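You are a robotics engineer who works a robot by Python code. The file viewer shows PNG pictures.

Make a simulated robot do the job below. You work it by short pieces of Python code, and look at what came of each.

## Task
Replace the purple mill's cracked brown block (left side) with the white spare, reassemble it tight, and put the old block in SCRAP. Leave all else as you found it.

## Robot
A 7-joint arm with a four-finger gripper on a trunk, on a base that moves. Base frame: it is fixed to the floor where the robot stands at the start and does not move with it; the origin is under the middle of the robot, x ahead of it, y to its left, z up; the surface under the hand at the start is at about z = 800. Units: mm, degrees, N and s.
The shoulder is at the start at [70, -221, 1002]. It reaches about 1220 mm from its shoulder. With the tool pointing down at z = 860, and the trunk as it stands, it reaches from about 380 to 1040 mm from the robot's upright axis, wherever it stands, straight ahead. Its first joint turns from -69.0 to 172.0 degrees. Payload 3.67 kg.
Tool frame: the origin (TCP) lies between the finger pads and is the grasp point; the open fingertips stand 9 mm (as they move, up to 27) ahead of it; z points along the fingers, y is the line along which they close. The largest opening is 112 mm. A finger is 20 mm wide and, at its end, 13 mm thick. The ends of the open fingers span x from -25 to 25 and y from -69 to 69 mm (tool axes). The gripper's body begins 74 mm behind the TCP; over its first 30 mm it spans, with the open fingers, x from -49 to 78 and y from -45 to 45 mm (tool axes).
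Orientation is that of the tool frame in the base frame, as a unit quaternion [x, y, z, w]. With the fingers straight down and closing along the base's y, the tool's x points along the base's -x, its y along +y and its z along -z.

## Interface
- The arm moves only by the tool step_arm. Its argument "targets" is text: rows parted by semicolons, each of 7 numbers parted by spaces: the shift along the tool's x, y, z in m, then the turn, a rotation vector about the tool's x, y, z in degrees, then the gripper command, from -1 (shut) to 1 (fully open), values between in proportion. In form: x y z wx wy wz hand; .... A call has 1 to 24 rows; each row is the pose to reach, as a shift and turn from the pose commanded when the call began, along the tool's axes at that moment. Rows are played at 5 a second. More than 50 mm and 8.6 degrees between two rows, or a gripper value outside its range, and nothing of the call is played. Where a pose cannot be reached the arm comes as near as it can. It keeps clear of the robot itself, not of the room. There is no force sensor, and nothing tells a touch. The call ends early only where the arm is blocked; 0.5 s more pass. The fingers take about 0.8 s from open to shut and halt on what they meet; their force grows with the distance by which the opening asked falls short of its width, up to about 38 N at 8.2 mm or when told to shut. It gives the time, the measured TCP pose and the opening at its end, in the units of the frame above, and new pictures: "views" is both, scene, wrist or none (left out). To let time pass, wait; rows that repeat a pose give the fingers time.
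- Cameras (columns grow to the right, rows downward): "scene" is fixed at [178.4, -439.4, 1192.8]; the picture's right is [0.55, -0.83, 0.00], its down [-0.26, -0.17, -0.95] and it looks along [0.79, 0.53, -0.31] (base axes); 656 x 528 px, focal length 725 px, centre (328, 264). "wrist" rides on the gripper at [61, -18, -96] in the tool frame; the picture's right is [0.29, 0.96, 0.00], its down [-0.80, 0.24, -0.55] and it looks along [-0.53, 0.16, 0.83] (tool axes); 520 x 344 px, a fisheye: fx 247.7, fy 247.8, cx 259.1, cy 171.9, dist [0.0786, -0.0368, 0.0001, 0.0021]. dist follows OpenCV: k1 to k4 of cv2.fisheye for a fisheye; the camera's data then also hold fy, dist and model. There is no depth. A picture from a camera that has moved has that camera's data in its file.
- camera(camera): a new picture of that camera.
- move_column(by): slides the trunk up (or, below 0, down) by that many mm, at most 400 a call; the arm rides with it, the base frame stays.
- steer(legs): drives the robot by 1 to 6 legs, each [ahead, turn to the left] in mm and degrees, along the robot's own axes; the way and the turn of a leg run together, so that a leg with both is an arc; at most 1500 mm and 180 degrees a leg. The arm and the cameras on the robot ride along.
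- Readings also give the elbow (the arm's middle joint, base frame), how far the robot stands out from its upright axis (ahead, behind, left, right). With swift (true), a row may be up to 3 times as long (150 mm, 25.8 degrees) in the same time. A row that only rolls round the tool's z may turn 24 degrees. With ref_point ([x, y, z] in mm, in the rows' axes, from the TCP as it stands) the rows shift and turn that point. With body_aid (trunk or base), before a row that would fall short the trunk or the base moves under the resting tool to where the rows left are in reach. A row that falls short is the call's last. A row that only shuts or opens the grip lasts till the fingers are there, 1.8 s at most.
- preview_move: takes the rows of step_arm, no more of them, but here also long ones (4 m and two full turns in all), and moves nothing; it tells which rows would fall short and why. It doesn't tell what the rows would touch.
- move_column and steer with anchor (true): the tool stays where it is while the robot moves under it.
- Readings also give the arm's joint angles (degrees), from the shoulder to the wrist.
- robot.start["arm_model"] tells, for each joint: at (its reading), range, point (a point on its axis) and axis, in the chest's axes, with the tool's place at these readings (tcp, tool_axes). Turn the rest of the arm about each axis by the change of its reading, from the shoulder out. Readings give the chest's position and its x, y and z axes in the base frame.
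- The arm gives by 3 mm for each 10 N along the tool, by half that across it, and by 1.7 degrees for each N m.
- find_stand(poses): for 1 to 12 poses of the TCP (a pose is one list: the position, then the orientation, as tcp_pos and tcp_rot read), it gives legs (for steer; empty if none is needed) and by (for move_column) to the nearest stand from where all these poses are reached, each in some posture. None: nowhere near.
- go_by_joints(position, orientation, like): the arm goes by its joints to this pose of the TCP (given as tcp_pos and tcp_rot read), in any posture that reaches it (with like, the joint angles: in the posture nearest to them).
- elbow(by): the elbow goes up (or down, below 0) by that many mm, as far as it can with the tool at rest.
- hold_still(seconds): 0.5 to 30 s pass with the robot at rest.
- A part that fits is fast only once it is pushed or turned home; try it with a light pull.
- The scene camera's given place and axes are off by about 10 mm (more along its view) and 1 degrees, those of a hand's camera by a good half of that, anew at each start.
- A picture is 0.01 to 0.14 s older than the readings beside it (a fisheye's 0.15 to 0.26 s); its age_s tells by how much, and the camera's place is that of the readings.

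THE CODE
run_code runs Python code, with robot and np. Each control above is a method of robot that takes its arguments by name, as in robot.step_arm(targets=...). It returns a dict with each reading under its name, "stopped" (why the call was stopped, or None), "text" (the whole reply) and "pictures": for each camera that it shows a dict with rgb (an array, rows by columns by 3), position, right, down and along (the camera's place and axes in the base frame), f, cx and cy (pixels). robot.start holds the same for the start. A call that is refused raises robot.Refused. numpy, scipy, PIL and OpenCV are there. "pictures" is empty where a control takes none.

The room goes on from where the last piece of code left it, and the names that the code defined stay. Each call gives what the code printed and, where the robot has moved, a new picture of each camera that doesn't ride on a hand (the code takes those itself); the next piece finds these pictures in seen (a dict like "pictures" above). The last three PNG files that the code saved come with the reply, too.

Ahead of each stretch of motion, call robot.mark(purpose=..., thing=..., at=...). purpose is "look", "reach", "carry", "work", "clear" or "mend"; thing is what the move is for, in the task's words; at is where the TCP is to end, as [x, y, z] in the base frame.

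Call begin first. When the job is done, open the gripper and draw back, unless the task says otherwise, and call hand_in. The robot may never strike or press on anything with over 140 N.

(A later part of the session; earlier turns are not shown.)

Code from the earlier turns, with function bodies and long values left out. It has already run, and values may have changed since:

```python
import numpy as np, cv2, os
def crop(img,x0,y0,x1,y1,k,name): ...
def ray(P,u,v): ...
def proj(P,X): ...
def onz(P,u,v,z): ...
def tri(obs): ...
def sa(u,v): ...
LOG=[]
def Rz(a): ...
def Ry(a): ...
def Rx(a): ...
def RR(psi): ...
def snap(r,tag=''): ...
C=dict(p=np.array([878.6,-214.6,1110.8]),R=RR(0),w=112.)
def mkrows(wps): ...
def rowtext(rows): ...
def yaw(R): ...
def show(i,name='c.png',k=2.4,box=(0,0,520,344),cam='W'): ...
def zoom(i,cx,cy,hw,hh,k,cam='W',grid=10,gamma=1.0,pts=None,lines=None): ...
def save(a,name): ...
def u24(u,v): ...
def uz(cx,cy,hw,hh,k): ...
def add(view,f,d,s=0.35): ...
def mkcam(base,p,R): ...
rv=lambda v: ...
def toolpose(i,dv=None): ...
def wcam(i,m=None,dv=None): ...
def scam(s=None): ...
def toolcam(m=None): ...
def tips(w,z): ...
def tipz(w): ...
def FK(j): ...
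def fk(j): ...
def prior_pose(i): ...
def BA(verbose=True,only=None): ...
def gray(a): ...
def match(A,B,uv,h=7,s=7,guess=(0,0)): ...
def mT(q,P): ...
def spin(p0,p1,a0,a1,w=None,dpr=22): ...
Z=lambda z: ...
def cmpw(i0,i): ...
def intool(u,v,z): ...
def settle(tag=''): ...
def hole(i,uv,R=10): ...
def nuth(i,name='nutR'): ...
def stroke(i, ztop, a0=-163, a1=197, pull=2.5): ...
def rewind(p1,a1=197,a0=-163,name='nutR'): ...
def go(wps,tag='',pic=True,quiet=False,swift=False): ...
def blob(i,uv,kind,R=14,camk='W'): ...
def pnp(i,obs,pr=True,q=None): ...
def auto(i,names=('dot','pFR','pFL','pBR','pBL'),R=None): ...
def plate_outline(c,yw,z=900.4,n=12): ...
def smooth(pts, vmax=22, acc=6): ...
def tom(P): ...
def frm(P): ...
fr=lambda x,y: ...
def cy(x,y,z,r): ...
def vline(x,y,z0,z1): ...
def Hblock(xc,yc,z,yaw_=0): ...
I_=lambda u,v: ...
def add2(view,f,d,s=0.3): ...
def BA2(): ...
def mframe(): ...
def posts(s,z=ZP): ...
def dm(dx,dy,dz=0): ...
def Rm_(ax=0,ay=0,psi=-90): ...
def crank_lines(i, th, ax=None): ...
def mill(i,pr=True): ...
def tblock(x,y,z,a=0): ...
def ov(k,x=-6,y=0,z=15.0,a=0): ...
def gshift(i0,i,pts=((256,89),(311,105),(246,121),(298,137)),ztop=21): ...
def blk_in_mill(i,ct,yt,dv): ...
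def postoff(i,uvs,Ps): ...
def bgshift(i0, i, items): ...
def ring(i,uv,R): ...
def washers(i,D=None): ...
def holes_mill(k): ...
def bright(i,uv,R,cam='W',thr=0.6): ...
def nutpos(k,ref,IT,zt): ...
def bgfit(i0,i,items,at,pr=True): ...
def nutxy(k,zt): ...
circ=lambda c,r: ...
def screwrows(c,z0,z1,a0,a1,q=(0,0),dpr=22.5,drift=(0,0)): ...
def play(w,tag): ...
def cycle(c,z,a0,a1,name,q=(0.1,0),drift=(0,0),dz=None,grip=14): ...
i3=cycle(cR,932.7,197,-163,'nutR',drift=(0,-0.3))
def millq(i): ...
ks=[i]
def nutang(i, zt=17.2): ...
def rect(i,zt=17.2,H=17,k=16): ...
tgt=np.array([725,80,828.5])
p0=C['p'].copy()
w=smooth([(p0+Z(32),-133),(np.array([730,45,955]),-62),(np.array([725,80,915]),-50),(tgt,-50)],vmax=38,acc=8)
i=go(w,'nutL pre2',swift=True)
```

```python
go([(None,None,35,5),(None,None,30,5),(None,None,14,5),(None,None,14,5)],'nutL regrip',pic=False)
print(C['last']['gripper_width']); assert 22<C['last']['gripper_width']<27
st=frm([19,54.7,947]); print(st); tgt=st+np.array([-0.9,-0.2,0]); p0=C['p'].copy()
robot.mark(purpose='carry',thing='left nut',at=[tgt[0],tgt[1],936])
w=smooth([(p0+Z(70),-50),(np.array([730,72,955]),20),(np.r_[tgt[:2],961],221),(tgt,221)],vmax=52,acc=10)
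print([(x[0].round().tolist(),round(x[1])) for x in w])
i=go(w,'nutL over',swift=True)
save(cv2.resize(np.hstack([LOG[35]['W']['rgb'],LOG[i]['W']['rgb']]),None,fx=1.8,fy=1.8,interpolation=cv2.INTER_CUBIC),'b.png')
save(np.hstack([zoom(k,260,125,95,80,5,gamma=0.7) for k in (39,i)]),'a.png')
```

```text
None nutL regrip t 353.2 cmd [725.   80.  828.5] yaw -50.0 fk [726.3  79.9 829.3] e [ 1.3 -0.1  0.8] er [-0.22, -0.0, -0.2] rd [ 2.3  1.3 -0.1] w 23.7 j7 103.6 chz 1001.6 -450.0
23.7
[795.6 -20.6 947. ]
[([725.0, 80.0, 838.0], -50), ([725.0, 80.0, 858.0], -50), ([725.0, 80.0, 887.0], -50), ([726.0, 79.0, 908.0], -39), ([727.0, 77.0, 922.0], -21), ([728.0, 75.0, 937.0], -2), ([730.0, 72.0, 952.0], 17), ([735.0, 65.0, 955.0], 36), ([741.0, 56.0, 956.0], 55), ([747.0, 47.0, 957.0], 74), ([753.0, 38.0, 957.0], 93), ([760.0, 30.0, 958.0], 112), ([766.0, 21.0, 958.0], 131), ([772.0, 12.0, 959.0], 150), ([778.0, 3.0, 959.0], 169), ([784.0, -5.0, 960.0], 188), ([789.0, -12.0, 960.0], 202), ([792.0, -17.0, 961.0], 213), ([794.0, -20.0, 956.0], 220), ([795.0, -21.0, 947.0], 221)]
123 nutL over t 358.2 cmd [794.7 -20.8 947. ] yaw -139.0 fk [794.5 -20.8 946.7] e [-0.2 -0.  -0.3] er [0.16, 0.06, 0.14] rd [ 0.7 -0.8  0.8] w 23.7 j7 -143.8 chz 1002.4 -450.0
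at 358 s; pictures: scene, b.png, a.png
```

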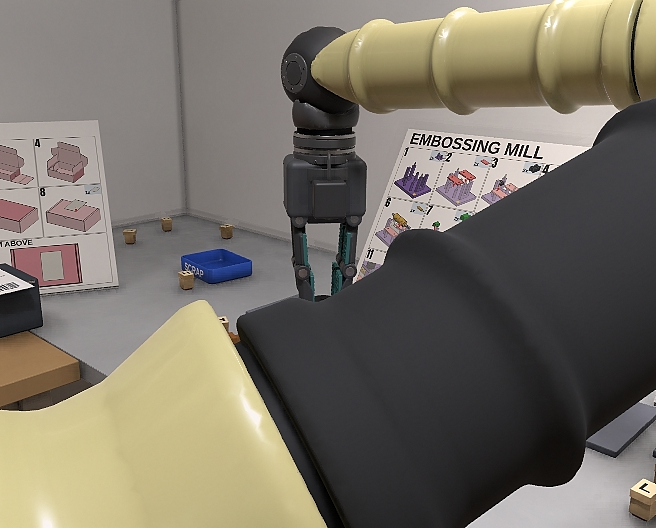

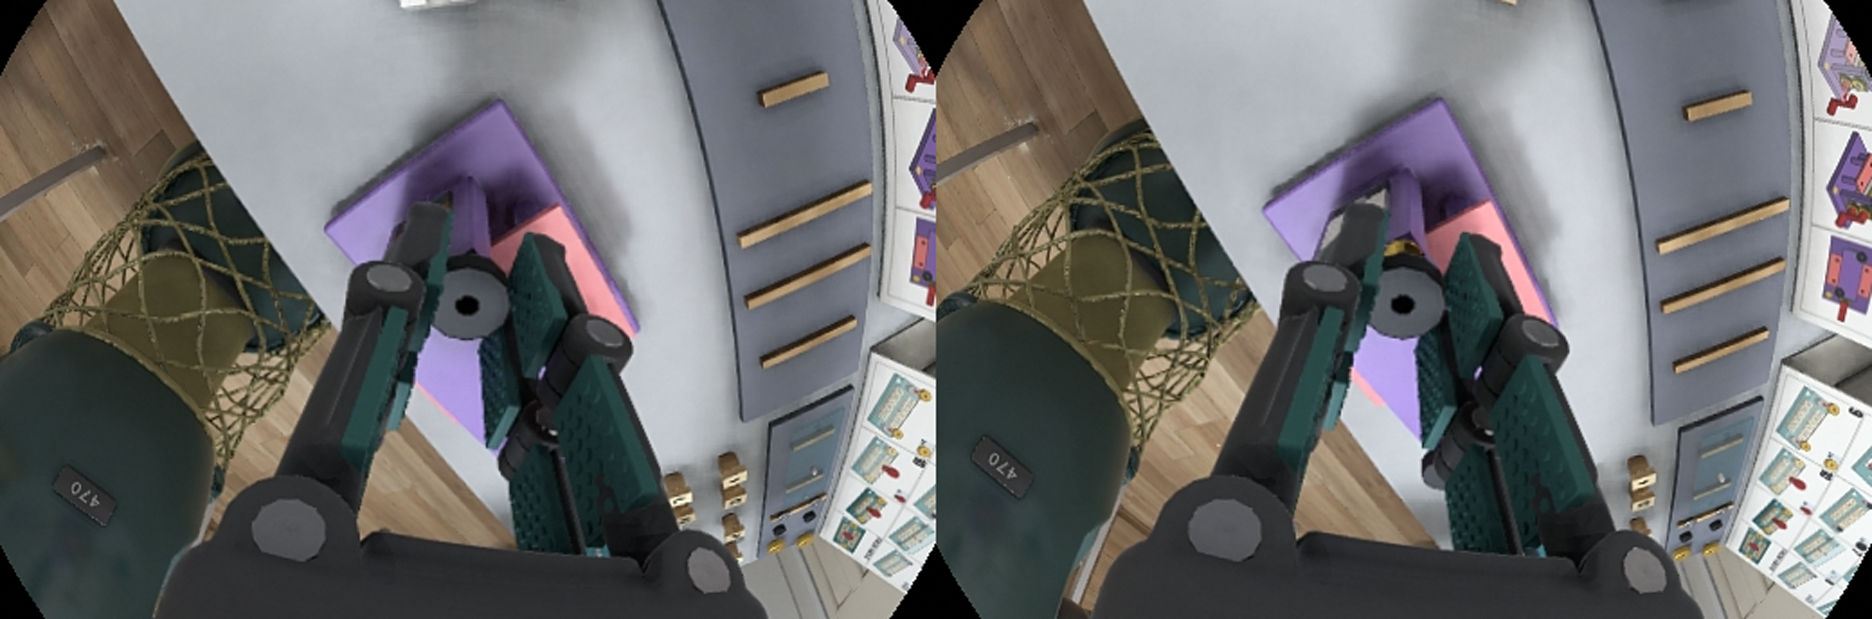

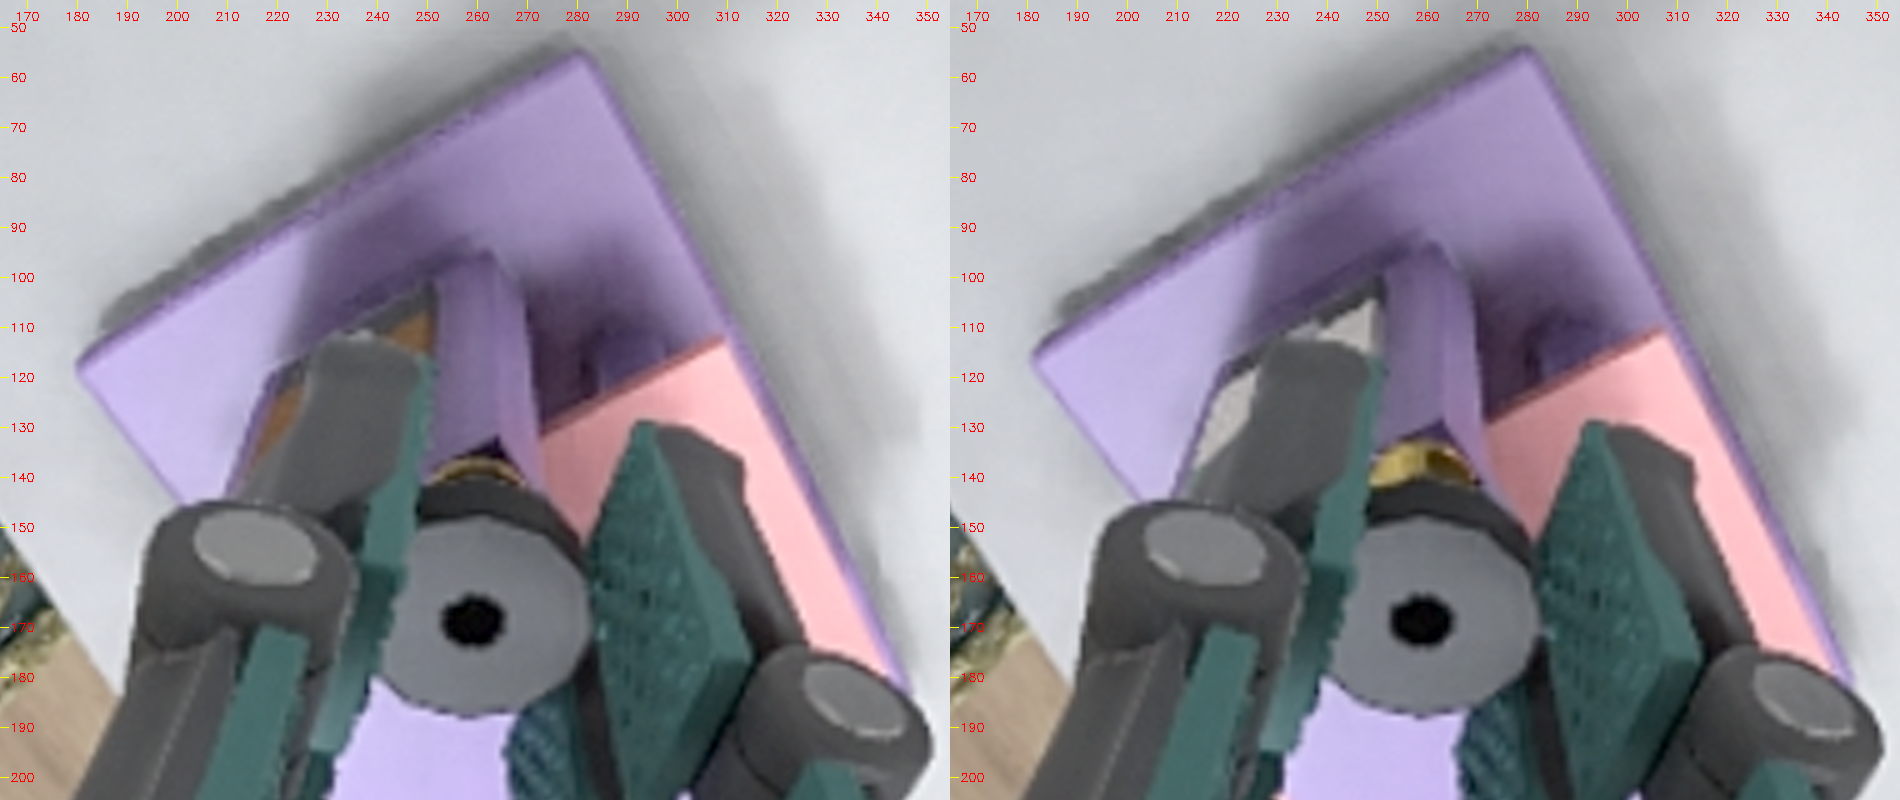

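```python
ITL=[((280,57),812.7),((183,118),812.7),((309,113),859.2),((263,96),812.7),((272,131),859.2)]
S1=nutxy(39,17)
for k,zt in ((31,16.8),(33,16.8),(35,16.5),(36,16.5),(37,17),(38,17),(123,17)):
    x=bgfit(39,k,ITL,S1); print(k,'nut - ref',(nutxy(k,zt)-S1-np.array([x[0],x[1],0])).round(2).tolist(),hole(k,(259,168)))
ims=[]
for k,zt in ((39,17),(123,17)):
    n=nutxy(k,zt); cam=wcam(k,dv=np.zeros(6))
    ims.append(zoom(k,260,145,22,18,20,gamma=0.7,lines=[proj(cam,circ([n[0],n[1],901.6],7.5))]))
save(np.hstack(ims),'a.png'); print(S1,nutxy(123,17))
```

```text
mill moved (as the hand sees it) [-1.03, 0.24, -0.66, -0.22] n 5 res [-0.0, -0.2, -1.5, 0.3, -1.3, 1.0, 0.6, -0.1, 2.0, -0.3]
31 nut - ref [0.17, 0.01, -10.66] [259.1 169.2]
mill moved (as the hand sees it) [-0.76, 0.18, 0.06, -0.03] n 5 res [-0.0, -0.1, -0.2, 0.1, -0.8, 0.5, 0.2, -0.1, 1.5, -0.3]
33 nut - ref [0.37, 0.19, -8.86] [259.1 169.1]
mill moved (as the hand sees it) [0.02, -0.43, 0.06, -0.12] n 5 res [0.1, -0.2, -0.4, 0.2, -0.7, 0.3, 0.2, 0.1, 0.9, -0.4]
35 nut - ref [0.49, 0.32, -7.39] [259.1 169.2]
mill moved (as the hand sees it) [-0.33, 0.23, 0.18, -0.15] n 5 res [0.6, -0.0, -0.2, 0.1, -0.1, -0.2, -0.5, 0.5, 0.2, -0.0]
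36 nut - ref [0.56, 0.24, -7.71] [259.5 169.3]
mill moved (as the hand sees it) [-0.2, -0.4, -0.02, -0.02] n 5 res [0.1, 0.2, -0.3, 0.2, -0.1, -0.0, 0.1, 0.0, -0.0, -0.2]
37 nut - ref [1.22, 0.02, -4.95] [259.2 168.9]
mill moved (as the hand sees it) [-0.19, -0.42, -0.19, -0.25] n 5 res [0.0, 0.2, -0.6, 0.1, 0.3, -0.0, -0.0, -0.0, 0.0, -0.2]
38 nut - ref [0.32, -0.25, -4.13] [259.2 168.9]
mill moved (as the hand sees it) [-0.55, 0.46, -0.05, -0.74] n 5 res [0.1, -0.1, -0.4, 0.1, 0.3, -0.2, 0.1, 0.3, -0.1, 0.1]
123 nut - ref [0.25, -0.38, 4.08] [258.9 168.8]
[794.7 -20.7 925.6] [794.4 -20.6 929.7]
at 358 s; pictures: a.png
```

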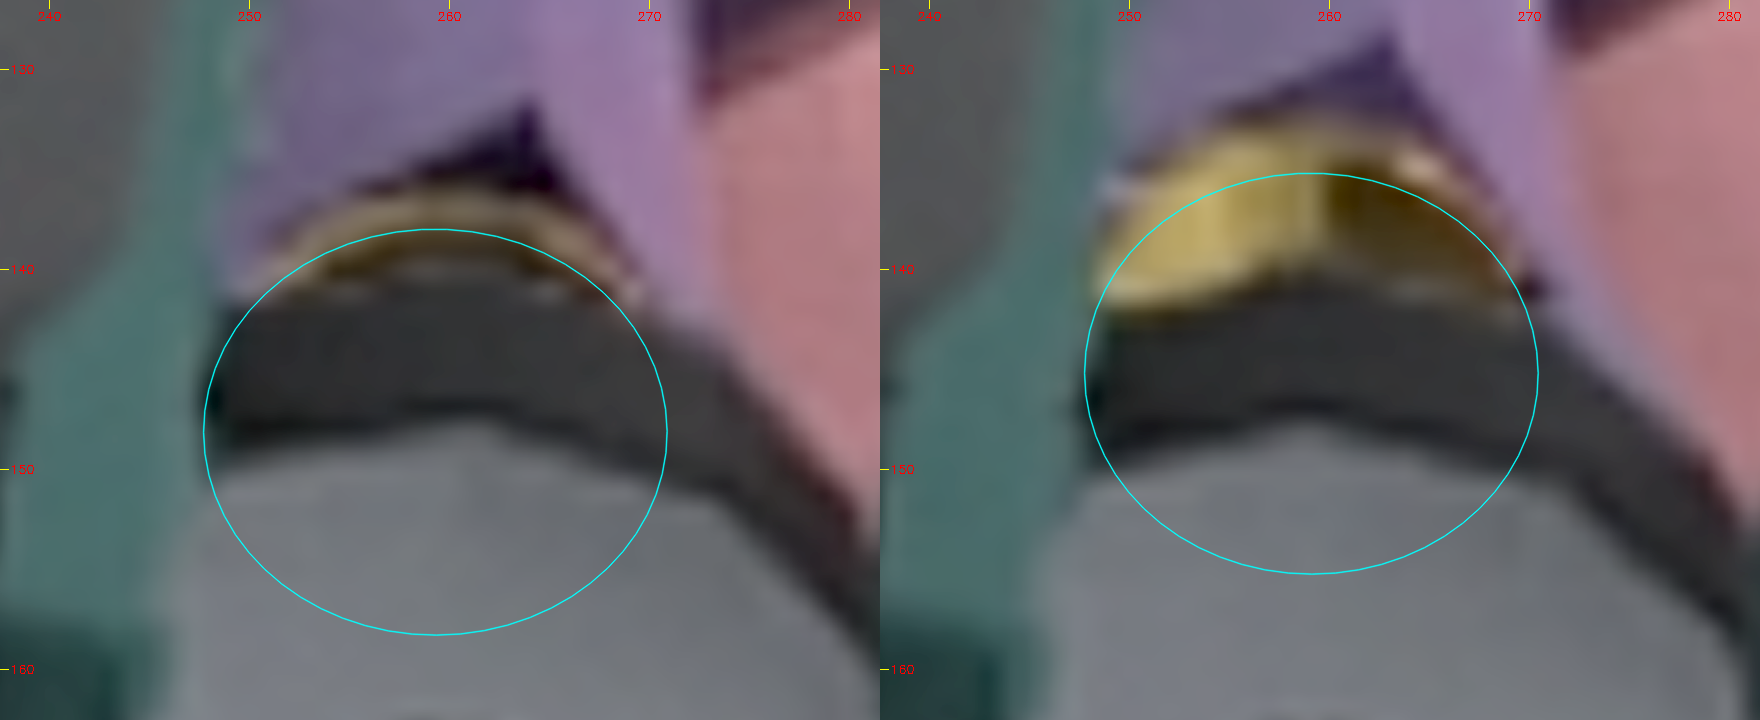

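```python
p=C['p']+np.array([0.2,0.6,0])
i=go([(np.r_[p[:2],942],None,None,3),(np.r_[p[:2],935.5],None,None,1.5)],'nutL on')
x=bgfit(39,i,ITL,S1); print('nut - stud',(nutxy(i,17)-S1-np.array([x[0]+0.45,x[1]+0.25,0])).round(2),nutxy(i,17), hole(i,(259,168)))
save(np.hstack([zoom(k,265,150,45,45,7,gamma=0.7) for k in (35,123,i)]),'a.png')
```

```text
124 nutL on t 360.3 cmd [794.9 -20.2 935.5] yaw -139.0 fk [795.8 -20.  934.6] e [ 0.9  0.2 -0.9] er [0.25, 0.2, 0.03] rd [2.4 0.6 0.5] w 23.7 j7 -143.6 chz 1002.4 -450.0
mill moved (as the hand sees it) [0.08, 0.39, 0.02, -0.75] n 5 res [0.0, -0.1, -0.1, 0.0, 0.5, -0.1, -0.2, -0.1, -0.0, 0.4]
nut - stud [ 0.4  0.2 -8. ] [795.6 -19.8 917.6] [259.  168.8]
at 360 s; pictures: scene, a.png
```

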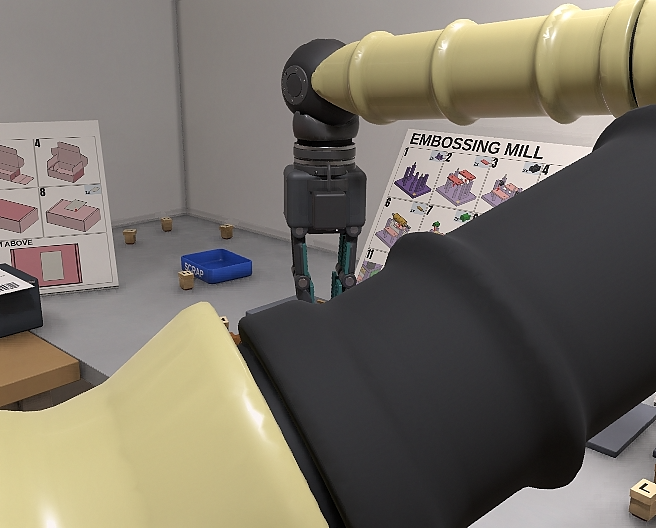

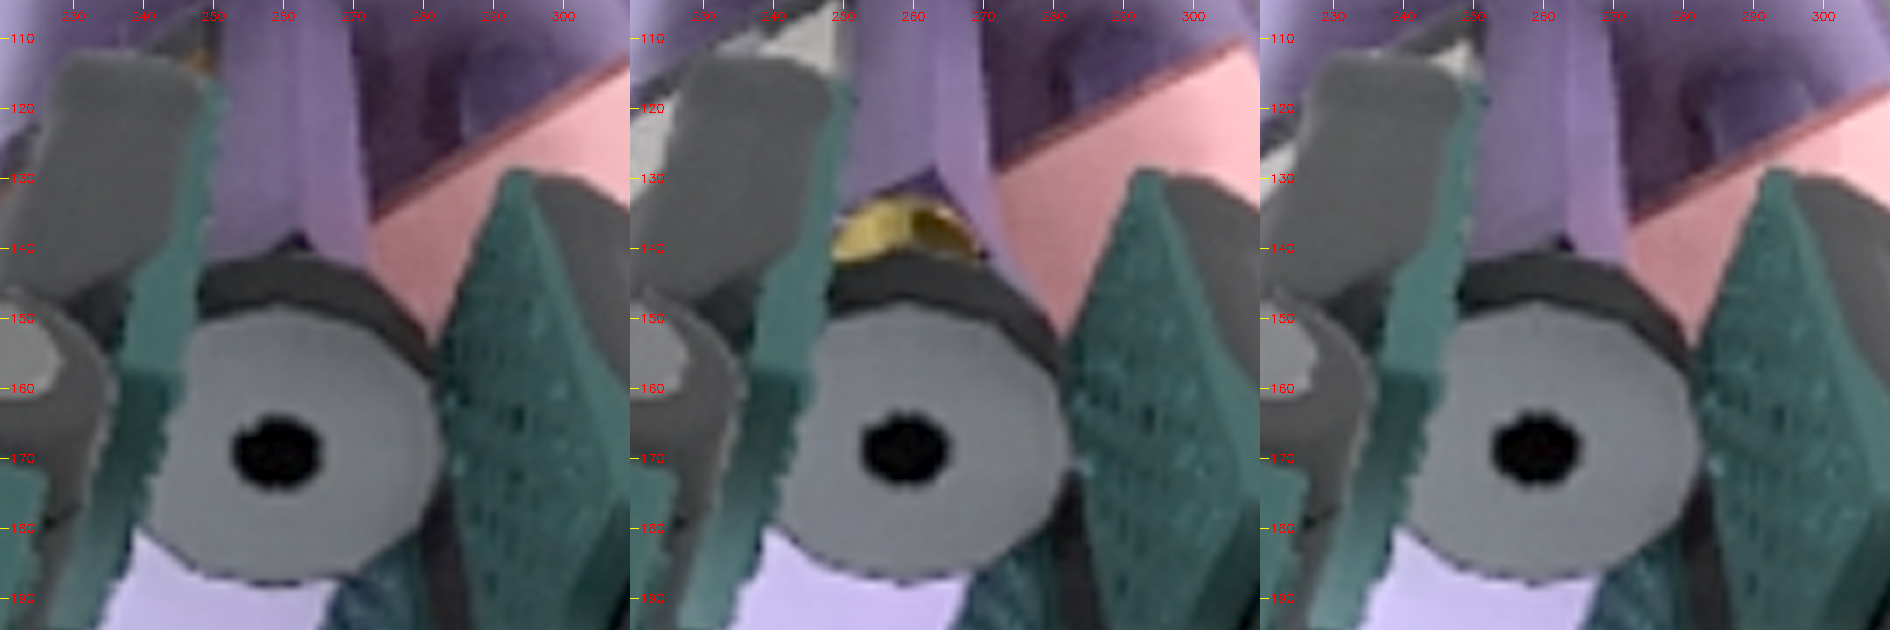

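```python
cL=C['p'][:2]+np.array([-0.3,-0.15])
robot.mark(purpose='work',thing='left nut',at=[cL[0],cL[1],931.5])
i=play([(np.r_[cL,934.7],None,None,2)]+screwrows(cL,934.7,933.7,221,-139,(0,0),drift=(-0.2,-0.5)),'nutL in1'); C['a']=-139
mill(i); print(nuth(i,'nutL'),nutxy(i,17),hole(i,(259,168)),[nuth(k,'nutL') for k in (28,30,32,34,36)])
save(np.hstack([zoom(k,321,322,30,25,9,cam='S',gamma=0.7) for k in (1,36,i)]),'a.png')
```

```text
None nutL in1 t 364.2 cmd [794.4 -20.8 933.7] yaw -139.0 fk [796.1 -20.8 934.5] e [ 1.7 -0.   0.8] er [0.26, -0.18, -0.16] rd [1.5 0.1 2.1] w 23.7 j7 167.3 chz 1001.9 -450.0
mill [1.69, -1.9, -0.34] n 10 rms 0.16 taken median shift px [0.11, -0.01]
(np.float64(3.0), 0.92, array([0., 0.])) [795.6 -20.9 917.5] [259.  168.9] [(np.float64(-0.56), 0.96, array([2.3, 0. ])), (np.float64(0.31), 0.92, array([3., 0.])), (np.float64(1.42), 0.91, array([2.5, 0. ])), (np.float64(2.54), 0.92, array([1.9, 0. ])), (np.float64(3.63), 0.9, array([1.4, 0. ]))]
at 365 s; pictures: scene, a.png
```

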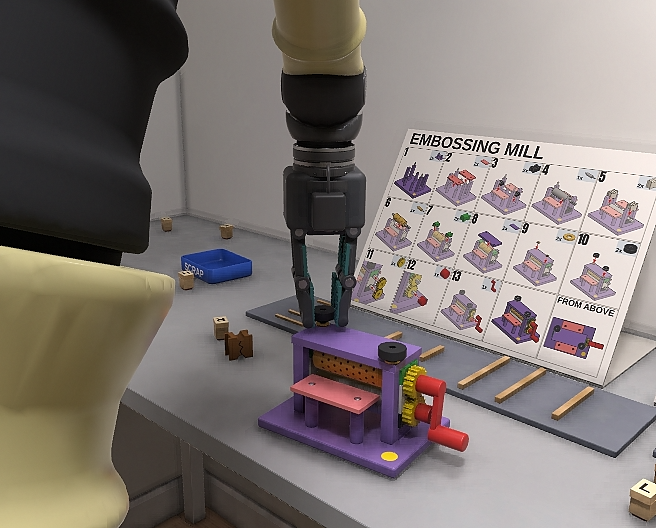

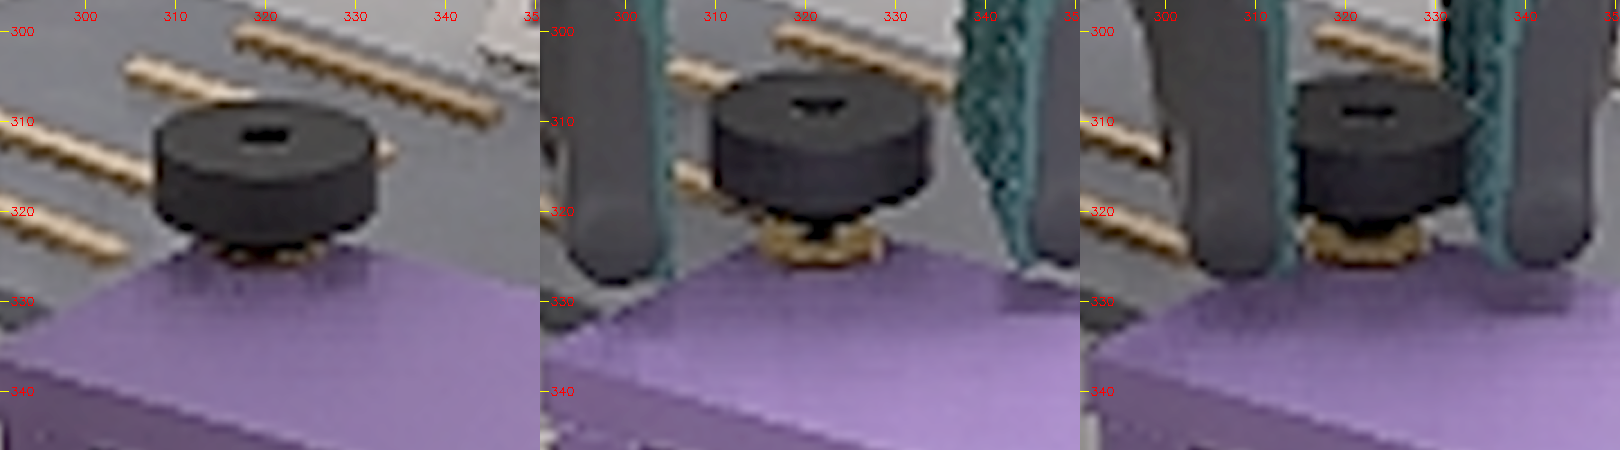

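```python
cL=np.array([794.5,-20.5])
i1=cycle(cL,933.4,221,-139,'nutL',q=(0,0),drift=(-0.2,-0.4))
h=nuth(i1,'nutL')[0]
if 1.5<h<2.6: i2=cycle(cL,932.4,221,-139,'nutL',q=(0,0),drift=(-0.2,-0.4))
else: i2=i1
save(np.hstack([zoom(k,321,322,30,25,9,cam='S',gamma=0.7) for k in (1,i1,i2)]),'a.png')
```

```text
None nutL in t 373.6 cmd [794.3 -20.9 932.4] yaw -139.0 fk [795.7 -21.1 931.8] e [ 1.4 -0.2 -0.6] er [0.22, -0.08, 0.04] rd [ 0.6  0.9 -0.4] w 23.9 j7 168.7 chz 1002.8 -450.0
mill [1.65, -1.82, -0.23] n 10 rms 0.18 taken median shift px [0.0, -0.01]
height (np.float64(2.1), 0.95, array([-0.3, -0. ])) nut [795.1 -21.4 914.3] hole [259.2 169.5] w 23.9
None nutL in t 383.0 cmd [794.3 -20.9 931.4] yaw -139.0 fk [795.8 -20.9 931.8] e [1.5 0.  0.4] er [0.52, -0.41, -0.24] rd [ 1.1  0.8 -1. ] w 24.0 j7 170.4 chz 1002.1 -450.0
mill [1.71, -1.82, -0.29] n 10 rms 0.20 taken median shift px [0.04, 0.0]
height (np.float64(1.05), 0.96, array([0.3, 0. ])) nut [795.5 -22.2 913.8] hole [259.1 169.9] w 24.0
at 384 s; pictures: scene, a.png
```

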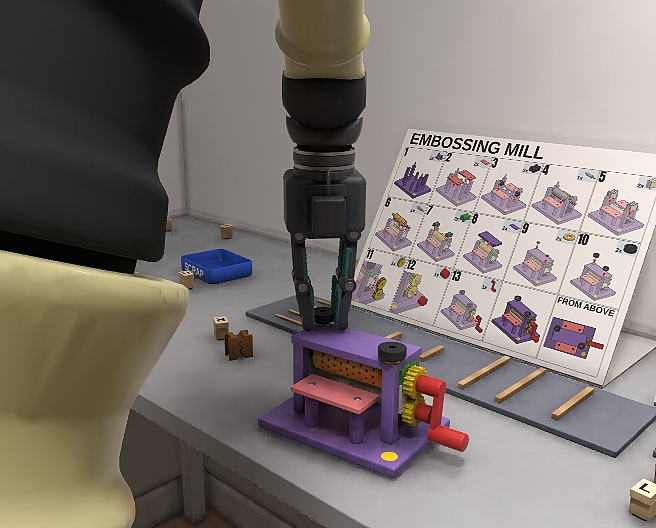

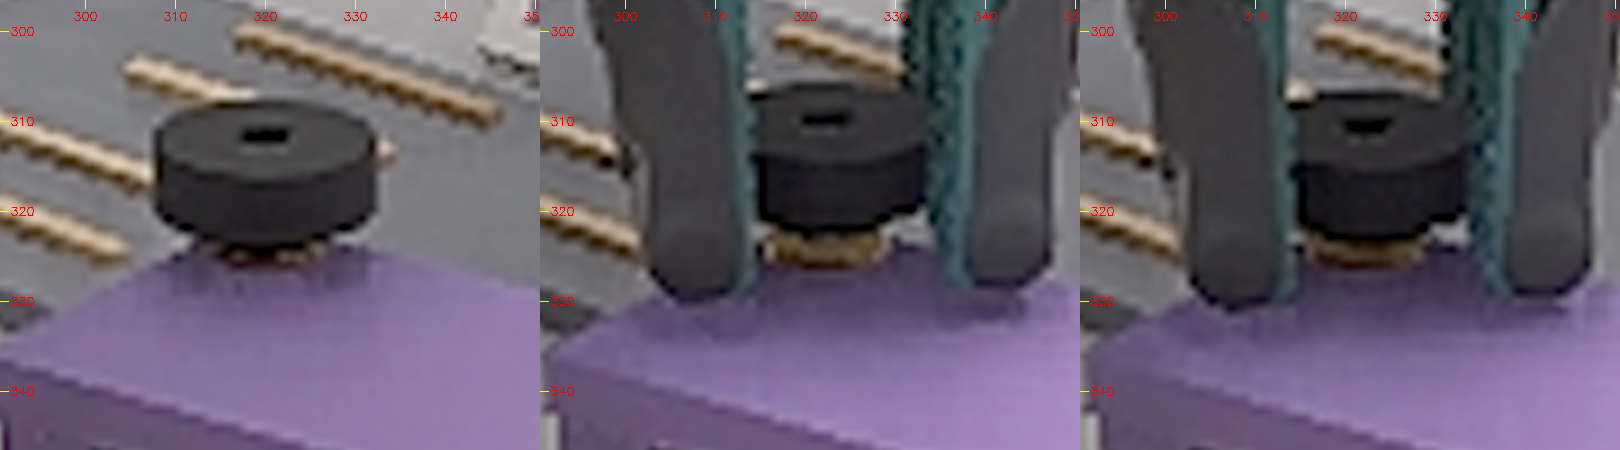

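```python
i3=cycle(cL,932.0,221,-135,'nutL',q=(0,0),drift=(-0.2,-0.4))
print('lag',yaw(fk(LOG[i3]['j'])[1])+135,nutang(i3),[nutang(k) for k in (28,29)],yaw(fk(LOG[28]['j'])[1]))
save(np.hstack([zoom(k,321,322,30,25,9,cam='S',gamma=0.7) for k in (1,i2,i3)]),'a.png')
```

```text
None nutL in t 392.6 cmd [794.3 -20.9 931. ] yaw -135.0 fk [796.  -20.9 931.6] e [1.7 0.  0.6] er [0.16, -0.18, -0.11] rd [ 1.4  1.8 -0.2] w 24.2 j7 169.6 chz 1001.6 -450.0
mill [1.85, -1.94, -0.47] n 10 rms 0.24 taken median shift px [0.02, 0.04]
height (np.float64(-0.1), 0.97, array([0.6, 0. ])) nut [795.7 -21.  914.1] hole [259.1 169.6] w 24.2
lag -0.18069100484507317 (6.4, 0.11) [(-3.9, 0.15), (2.9, 0.27)] -155.19096278664867
at 393 s; pictures: scene, a.png
```

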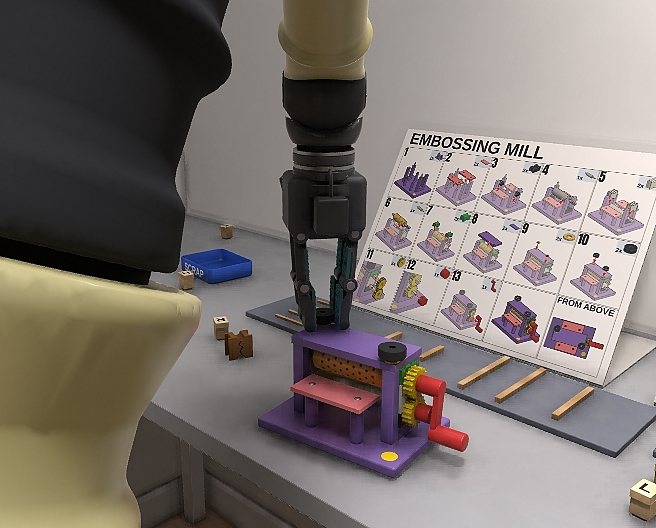

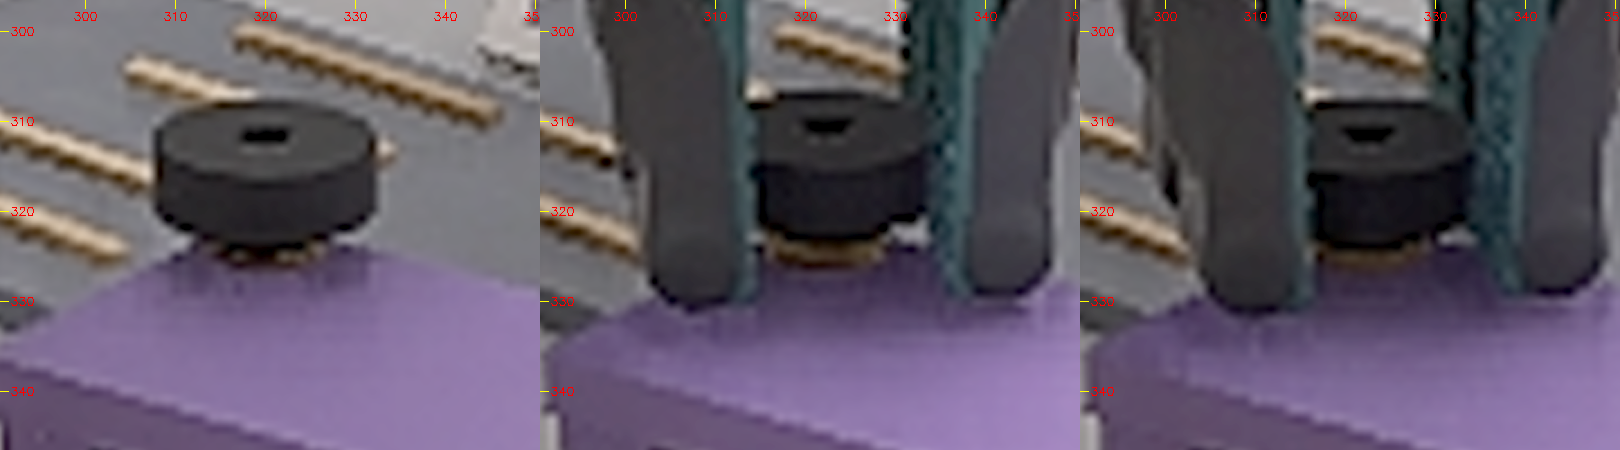

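```python
p=np.array([794.3,-20.8,931.3])
go([(None,None,26,5),(None,None,40,5)]+spin(C['p'],p,-135,-19),'rewind',pic=False,quiet=True)
a=-89
i=play([(None,None,30,5),(None,None,14,5),(None,None,14,5),(None,-59,None,5,20),(None,a,None,5,10)],'nutL tight'); ks=[i]
x,n,r=millq(i); print(a,np.round(x,2),n,r,LOG[i]['g'],'lag %.2f'%(yaw(fk(LOG[i]['j'])[1])-a),nutang(i))
save(np.hstack([rect(k) for k in [28,i3]+ks]),'a.png')
```

```text
None nutL tight t 397.9 cmd [794.3 -20.8 931.3] yaw -89.0 fk [796.3 -21.1 931.4] e [ 2.  -0.3  0.1] er [0.29, 0.02, 1.63] rd [1.6 0.2 1.2] w 25.1 j7 133.1 chz 1002.2 -450.0
-89 [ 1.8 -2.  -0.5] 10 0.8060610201371506 25.1 lag 1.15 (11.3, 0.2)
at 398 s; pictures: scene, a.png
```

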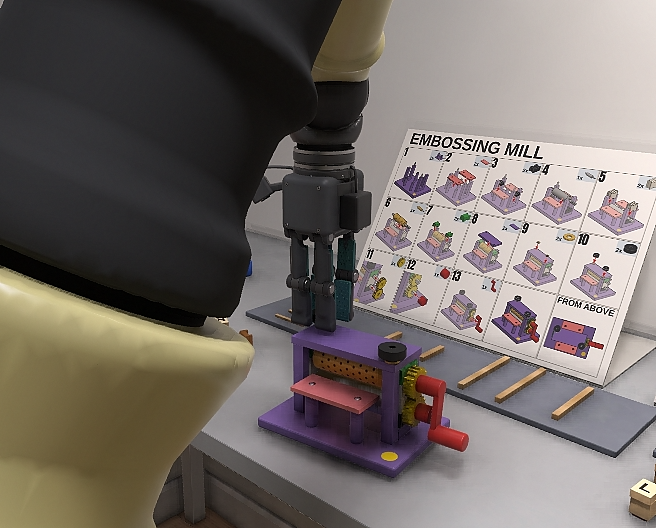

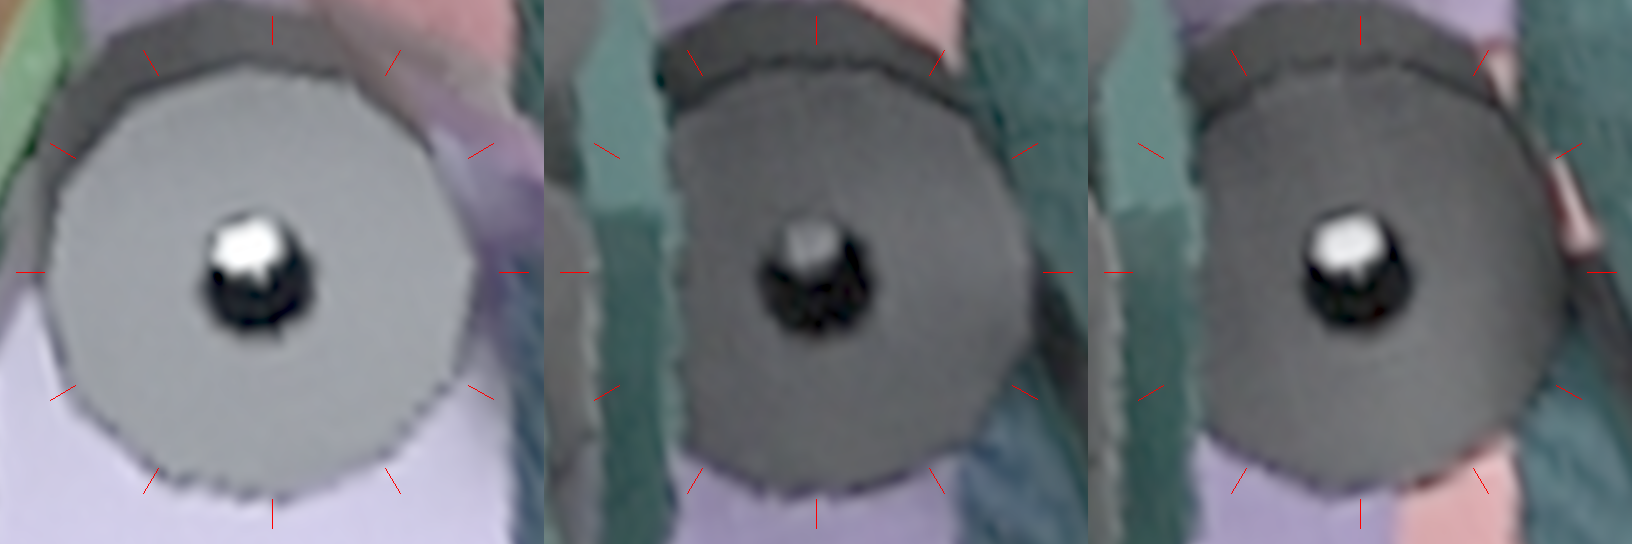

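```python
a=-104
i=play([(None,a,None,5,7.5)],'nutL tight'); ks.append(i)
x,n,r=millq(i); yy=yaw(fk(LOG[i]['j'])[1]); print(a,np.round(x,2),n,r,LOG[i]['g'],'lag %.2f'%(yy-a),nutang(i),'base phase',(yy-nutang(i)[0])%30)
save(np.hstack([rect(k) for k in [i3]+ks]),'a.png')
```

```text
None nutL tight t 399.2 cmd [794.3 -20.8 931.3] yaw -104.0 fk [795.5 -20.2 932. ] e [1.2 0.6 0.7] er [0.16, -0.14, 1.91] rd [1.6 0.1 1.1] w 25.7 j7 144.2 chz 1002.0 -450.0
-104 [ 1.8 -1.9 -0.5] 10 0.40356950289729154 25.7 lag 1.50 (9.1, 0.24) base phase 8.395225019316072
at 400 s; pictures: scene, a.png
```

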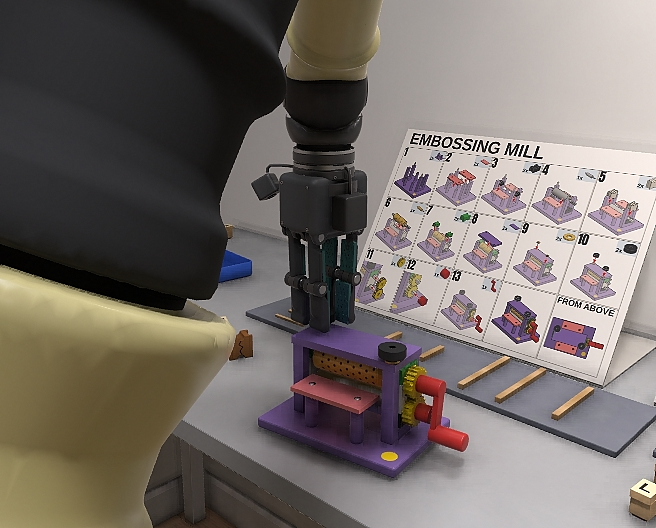

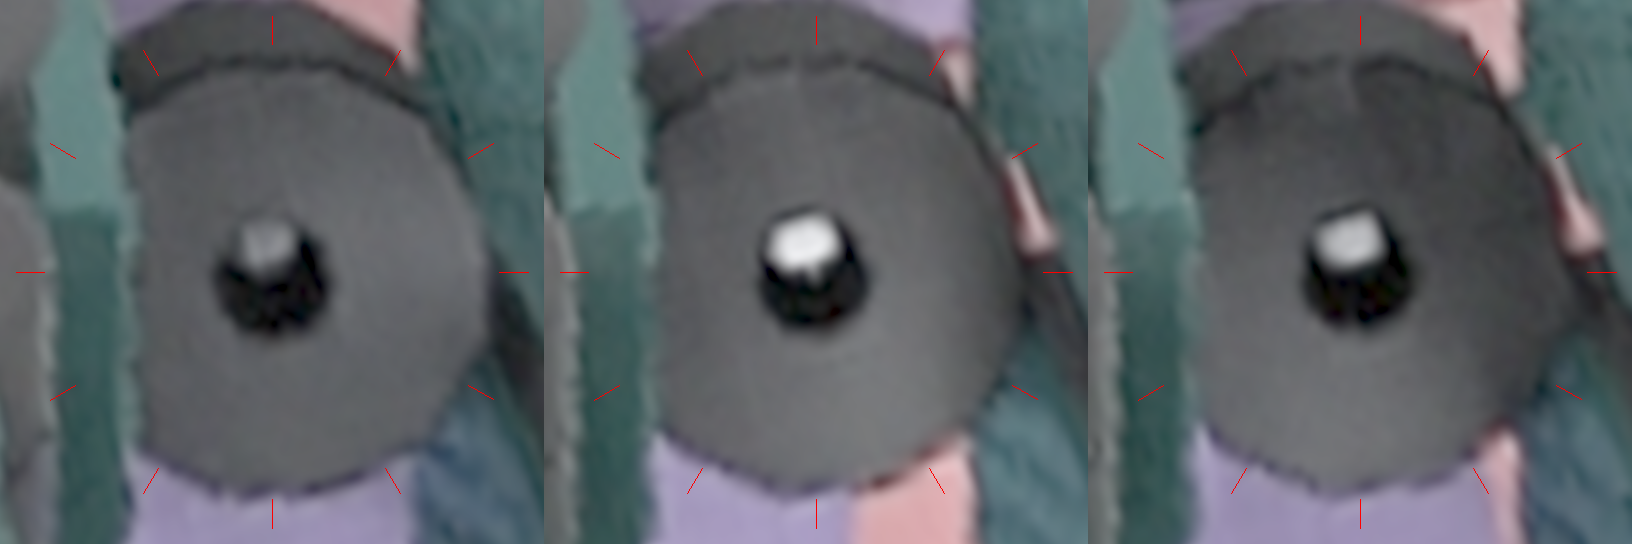

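```python
a=-122
i=play([(None,a,None,5,6)],'nutL tight'); ks.append(i)
x,n,r=millq(i); yy=yaw(fk(LOG[i]['j'])[1]); print(a,np.round(x,2),n,r,LOG[i]['g'],'lag %.2f'%(yy-a),nutang(i),'base phase',(yy-nutang(i)[0])%30,nuth(i,'nutL'))
save(np.hstack([rect(k) for k in ks]),'a.png')
```

```text
None nutL tight t 400.6 cmd [794.3 -20.8 931.3] yaw -122.0 fk [796.2 -20.1 932.5] e [1.9 0.7 1.2] er [0.32, -0.3, 1.61] rd [ 1.5 -0.1  0.9] w 25.7 j7 156.7 chz 1002.1 -450.0
-122 [ 1.9 -2.  -0.5] 10 0.29456169480178995 25.5 lag 0.33 (6.9, 0.15) base phase 21.431982454138137 (np.float64(0.04), 0.83, array([-3.5, -0. ]))
at 401 s; pictures: scene, a.png
```

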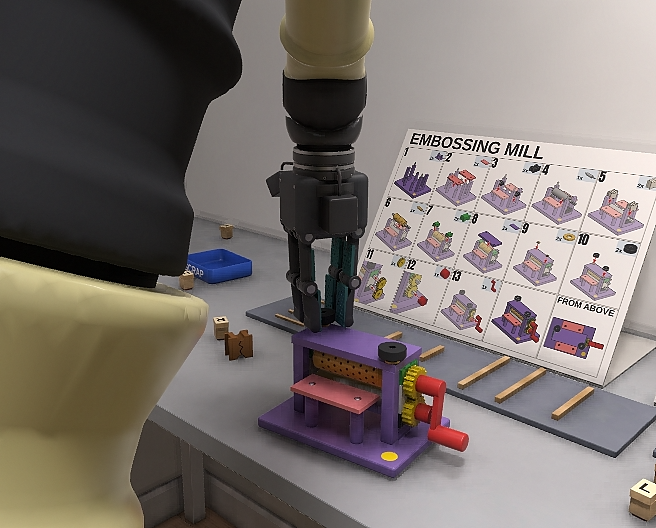

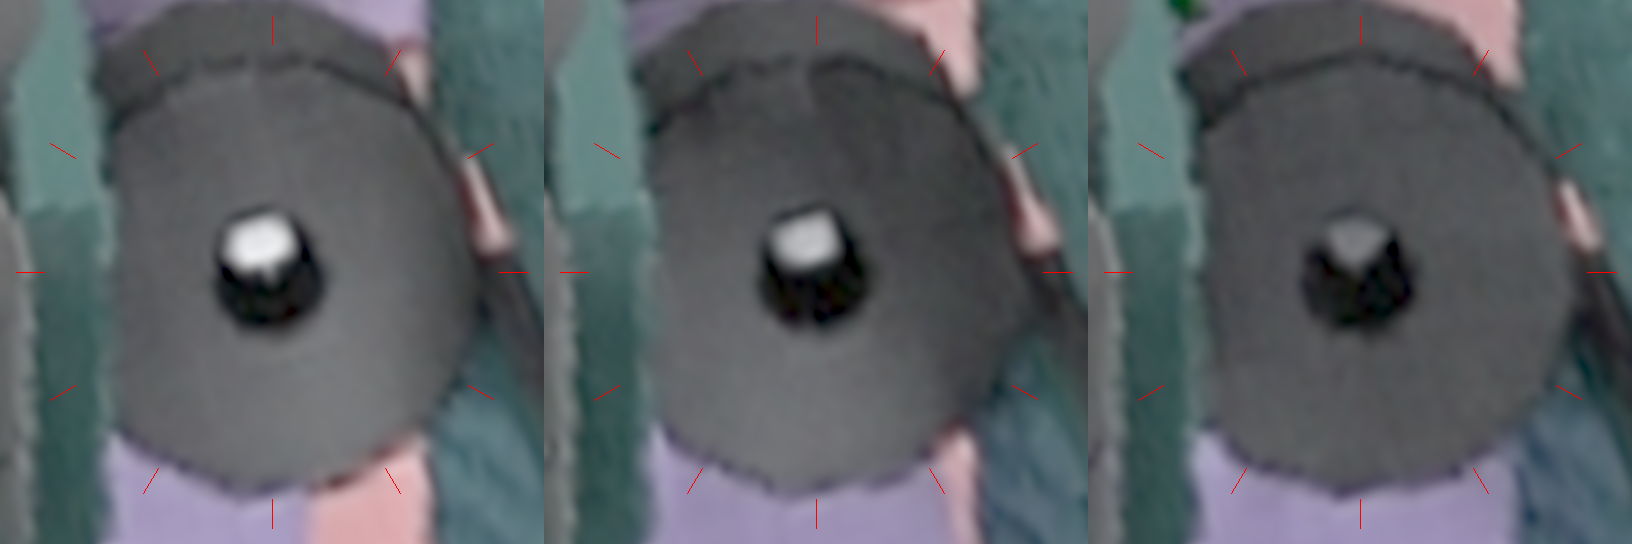

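```python
a=-135
i=play([(None,a,None,5,6.5)],'nutL tight'); ks.append(i)
x,n,r=millq(i); yy=yaw(fk(LOG[i]['j'])[1]); print(a,np.round(x,2),n,r,LOG[i]['g'],'lag %.2f'%(yy-a),nutang(i),'base phase',(yy-nutang(i)[0])%30,nuth(i,'nutL'))
save(np.hstack([rect(k) for k in ks[-3:]]),'a.png')
```

```text
None nutL tight t 401.9 cmd [794.3 -20.8 931.3] yaw -135.0 fk [795.9 -20.9 930. ] e [ 1.6 -0.1 -1.3] er [0.24, -0.21, 0.51] rd [ 1.5  0.7 -0.9] w 23.9 j7 161.1 chz 1002.6 -450.0
-135 [ 1.7 -1.9 -0.3] 10 0.1831510491697372 23.9 lag 0.35 (-4.0, 0.07) base phase 19.35008650738689 (np.float64(-0.11), 0.96, array([0.5, 0. ]))
at 402 s; pictures: scene, a.png
```

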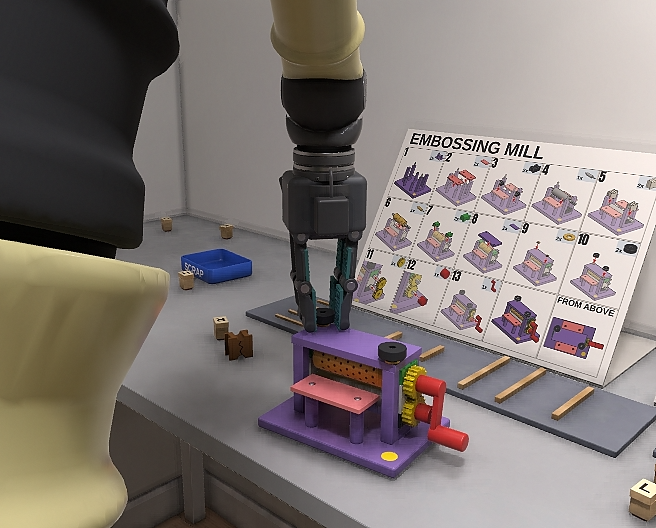

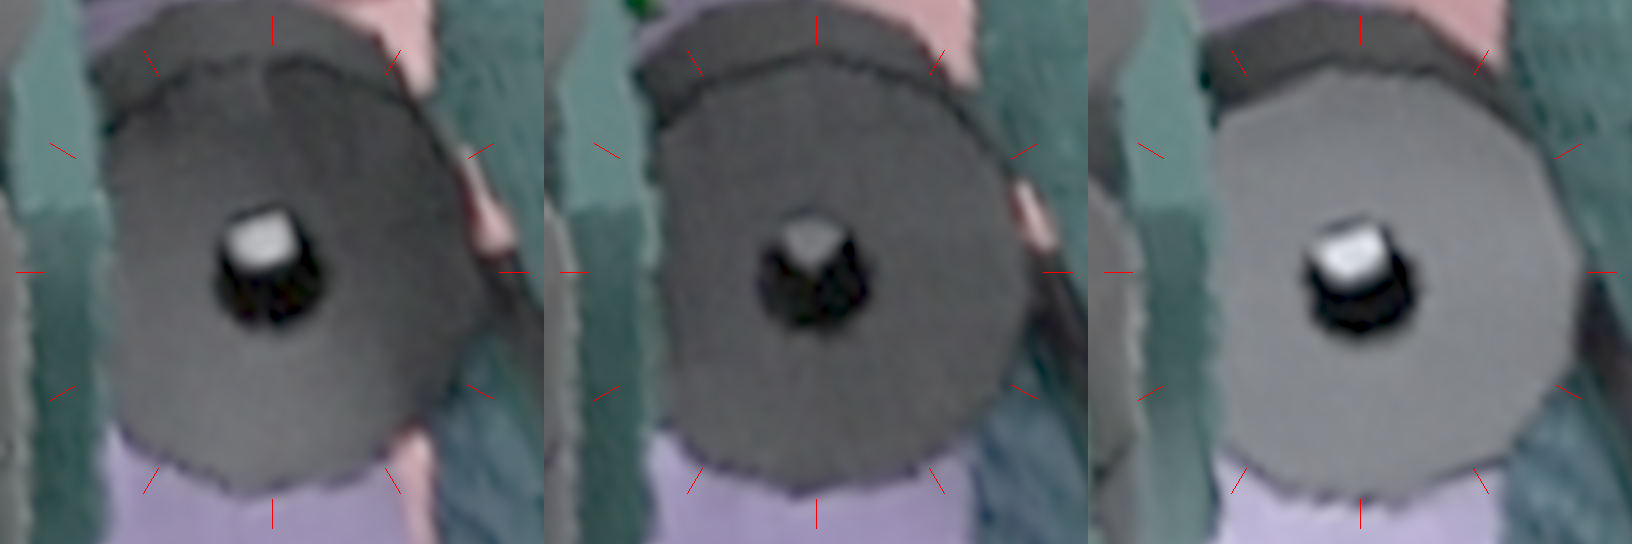

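```python
def nutfit(i,zt=17.2,sect=((-25,35),(60,100),(140,215))):
    from scipy.ndimage import map_coordinates as mc
    g=cv2.GaussianBlur(LOG[i]['W']['rgb'].astype(np.float32),(0,0),0.4); tc=toolcam(); c=intool(*hole(i,proj(tc,[0,0,zt])),zt)
    A=np.radians(np.concatenate([np.arange(a,b,1.5) for a,b in sect])); best=[]
    def score(x):
        r=x[3]/np.cos(((A-np.radians(x[0]))%(np.pi/6))-np.pi/12)
        f=lambda rr:(lambda uv:np.stack([mc(g[...,k],[uv[:,1],uv[:,0]],order=1) for k in range(3)],1))(proj(tc,np.c_[x[1]+rr*np.cos(A),x[2]+rr*np.sin(A),0*A+zt]))
        return -np.sqrt(np.linalg.norm(f(r+0.3)-f(r-0.3),axis=1)).sum()
    from scipy.optimize import minimize
    rs=[minimize(score,[p,c[0],c[1],13.2],method='Nelder-Mead',options=dict(initial_simplex=np.array([p,c[0],c[1],13.2])+np.vstack([np.zeros(4),np.diag([3,.3,.3,.3])]))) for p in (-10,0,10)]
    o=min(rs,key=lambda o:o.fun); ph=(o.x[0]+15)%30-15
    return round(ph,1),round((yaw(fk(LOG[i]['j'])[1])-ph)%30,1),o.x[1:].round(2).tolist()
a=-146
i=play([(None,a,None,5,5.5)],'nutL tight'); ks.append(i)
x,n,r=millq(i); yy=yaw(fk(LOG[i]['j'])[1]); print(a,np.round(x,2),n,r,LOG[i]['g'],'lag %.2f'%(yy-a),nuth(i,'nutL'))
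for k in [28,i3]+ks: print('L',k,nutfit(k),LOG[k]['g'])
for k in [5,6,117,118,119,120,121]: print('R',k,nutfit(k),LOG[k]['g'])
save(np.hstack([rect(k) for k in ks[-3:]]),'a.png')
```

```text
None nutL tight t 403.2 cmd [794.3 -20.8 931.3] yaw -146.0 fk [795.5 -20.4 930.7] e [ 1.2  0.4 -0.6] er [0.29, -0.19, 0.81] rd [ 1.5  0.8 -1. ] w 23.5 j7 164.5 chz 1002.3 -450.0
-146 [ 1.8 -1.9 -0.4] 10 0.16285492184835684 23.5 lag 0.48 (np.float64(-0.16), 0.96, array([0.7, 0. ]))
L 28 (np.float64(-8.3), np.float64(3.1), [-1.01, -1.12, 13.33]) 35.6
L 128 (np.float64(14.5), np.float64(0.3), [-0.86, -0.11, 13.37]) 24.2
L 129 (np.float64(9.0), np.float64(23.1), [-0.72, 0.21, 13.27]) 25.1
L 130 (np.float64(8.2), np.float64(9.3), [-0.15, -0.34, 13.74]) 25.7
L 131 (np.float64(6.2), np.float64(22.2), [-0.73, 0.28, 13.25]) 25.5
L 132 (np.float64(-10.0), np.float64(25.3), [-1.24, -0.1, 13.49]) 23.9
L 133 (np.float64(11.0), np.float64(23.5), [-1.29, -0.01, 13.46]) 23.5
R 5 (np.float64(-13.4), np.float64(0.4), [-1.26, -0.17, 13.18]) 31.4
R 6 (np.float64(-12.0), np.float64(29.0), [-1.46, -0.45, 13.29]) 26.2
R 117 (np.float64(-0.2), np.float64(16.9), [-0.98, -0.37, 13.38]) 23.5
R 118 (np.float64(2.8), np.float64(29.7), [-0.28, 0.12, 13.47]) 24.6
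R 119 (np.float64(0.5), np.float64(12.9), [-0.51, -0.28, 13.15]) 24.6
R 120 (np.float64(-0.8), np.float64(4.1), [-0.39, -0.27, 13.28]) 24.6
R 121 (np.float64(-8.1), np.float64(26.4), [-0.77, -0.07, 13.43]) 25.6
at 404 s; pictures: scene, a.png
```

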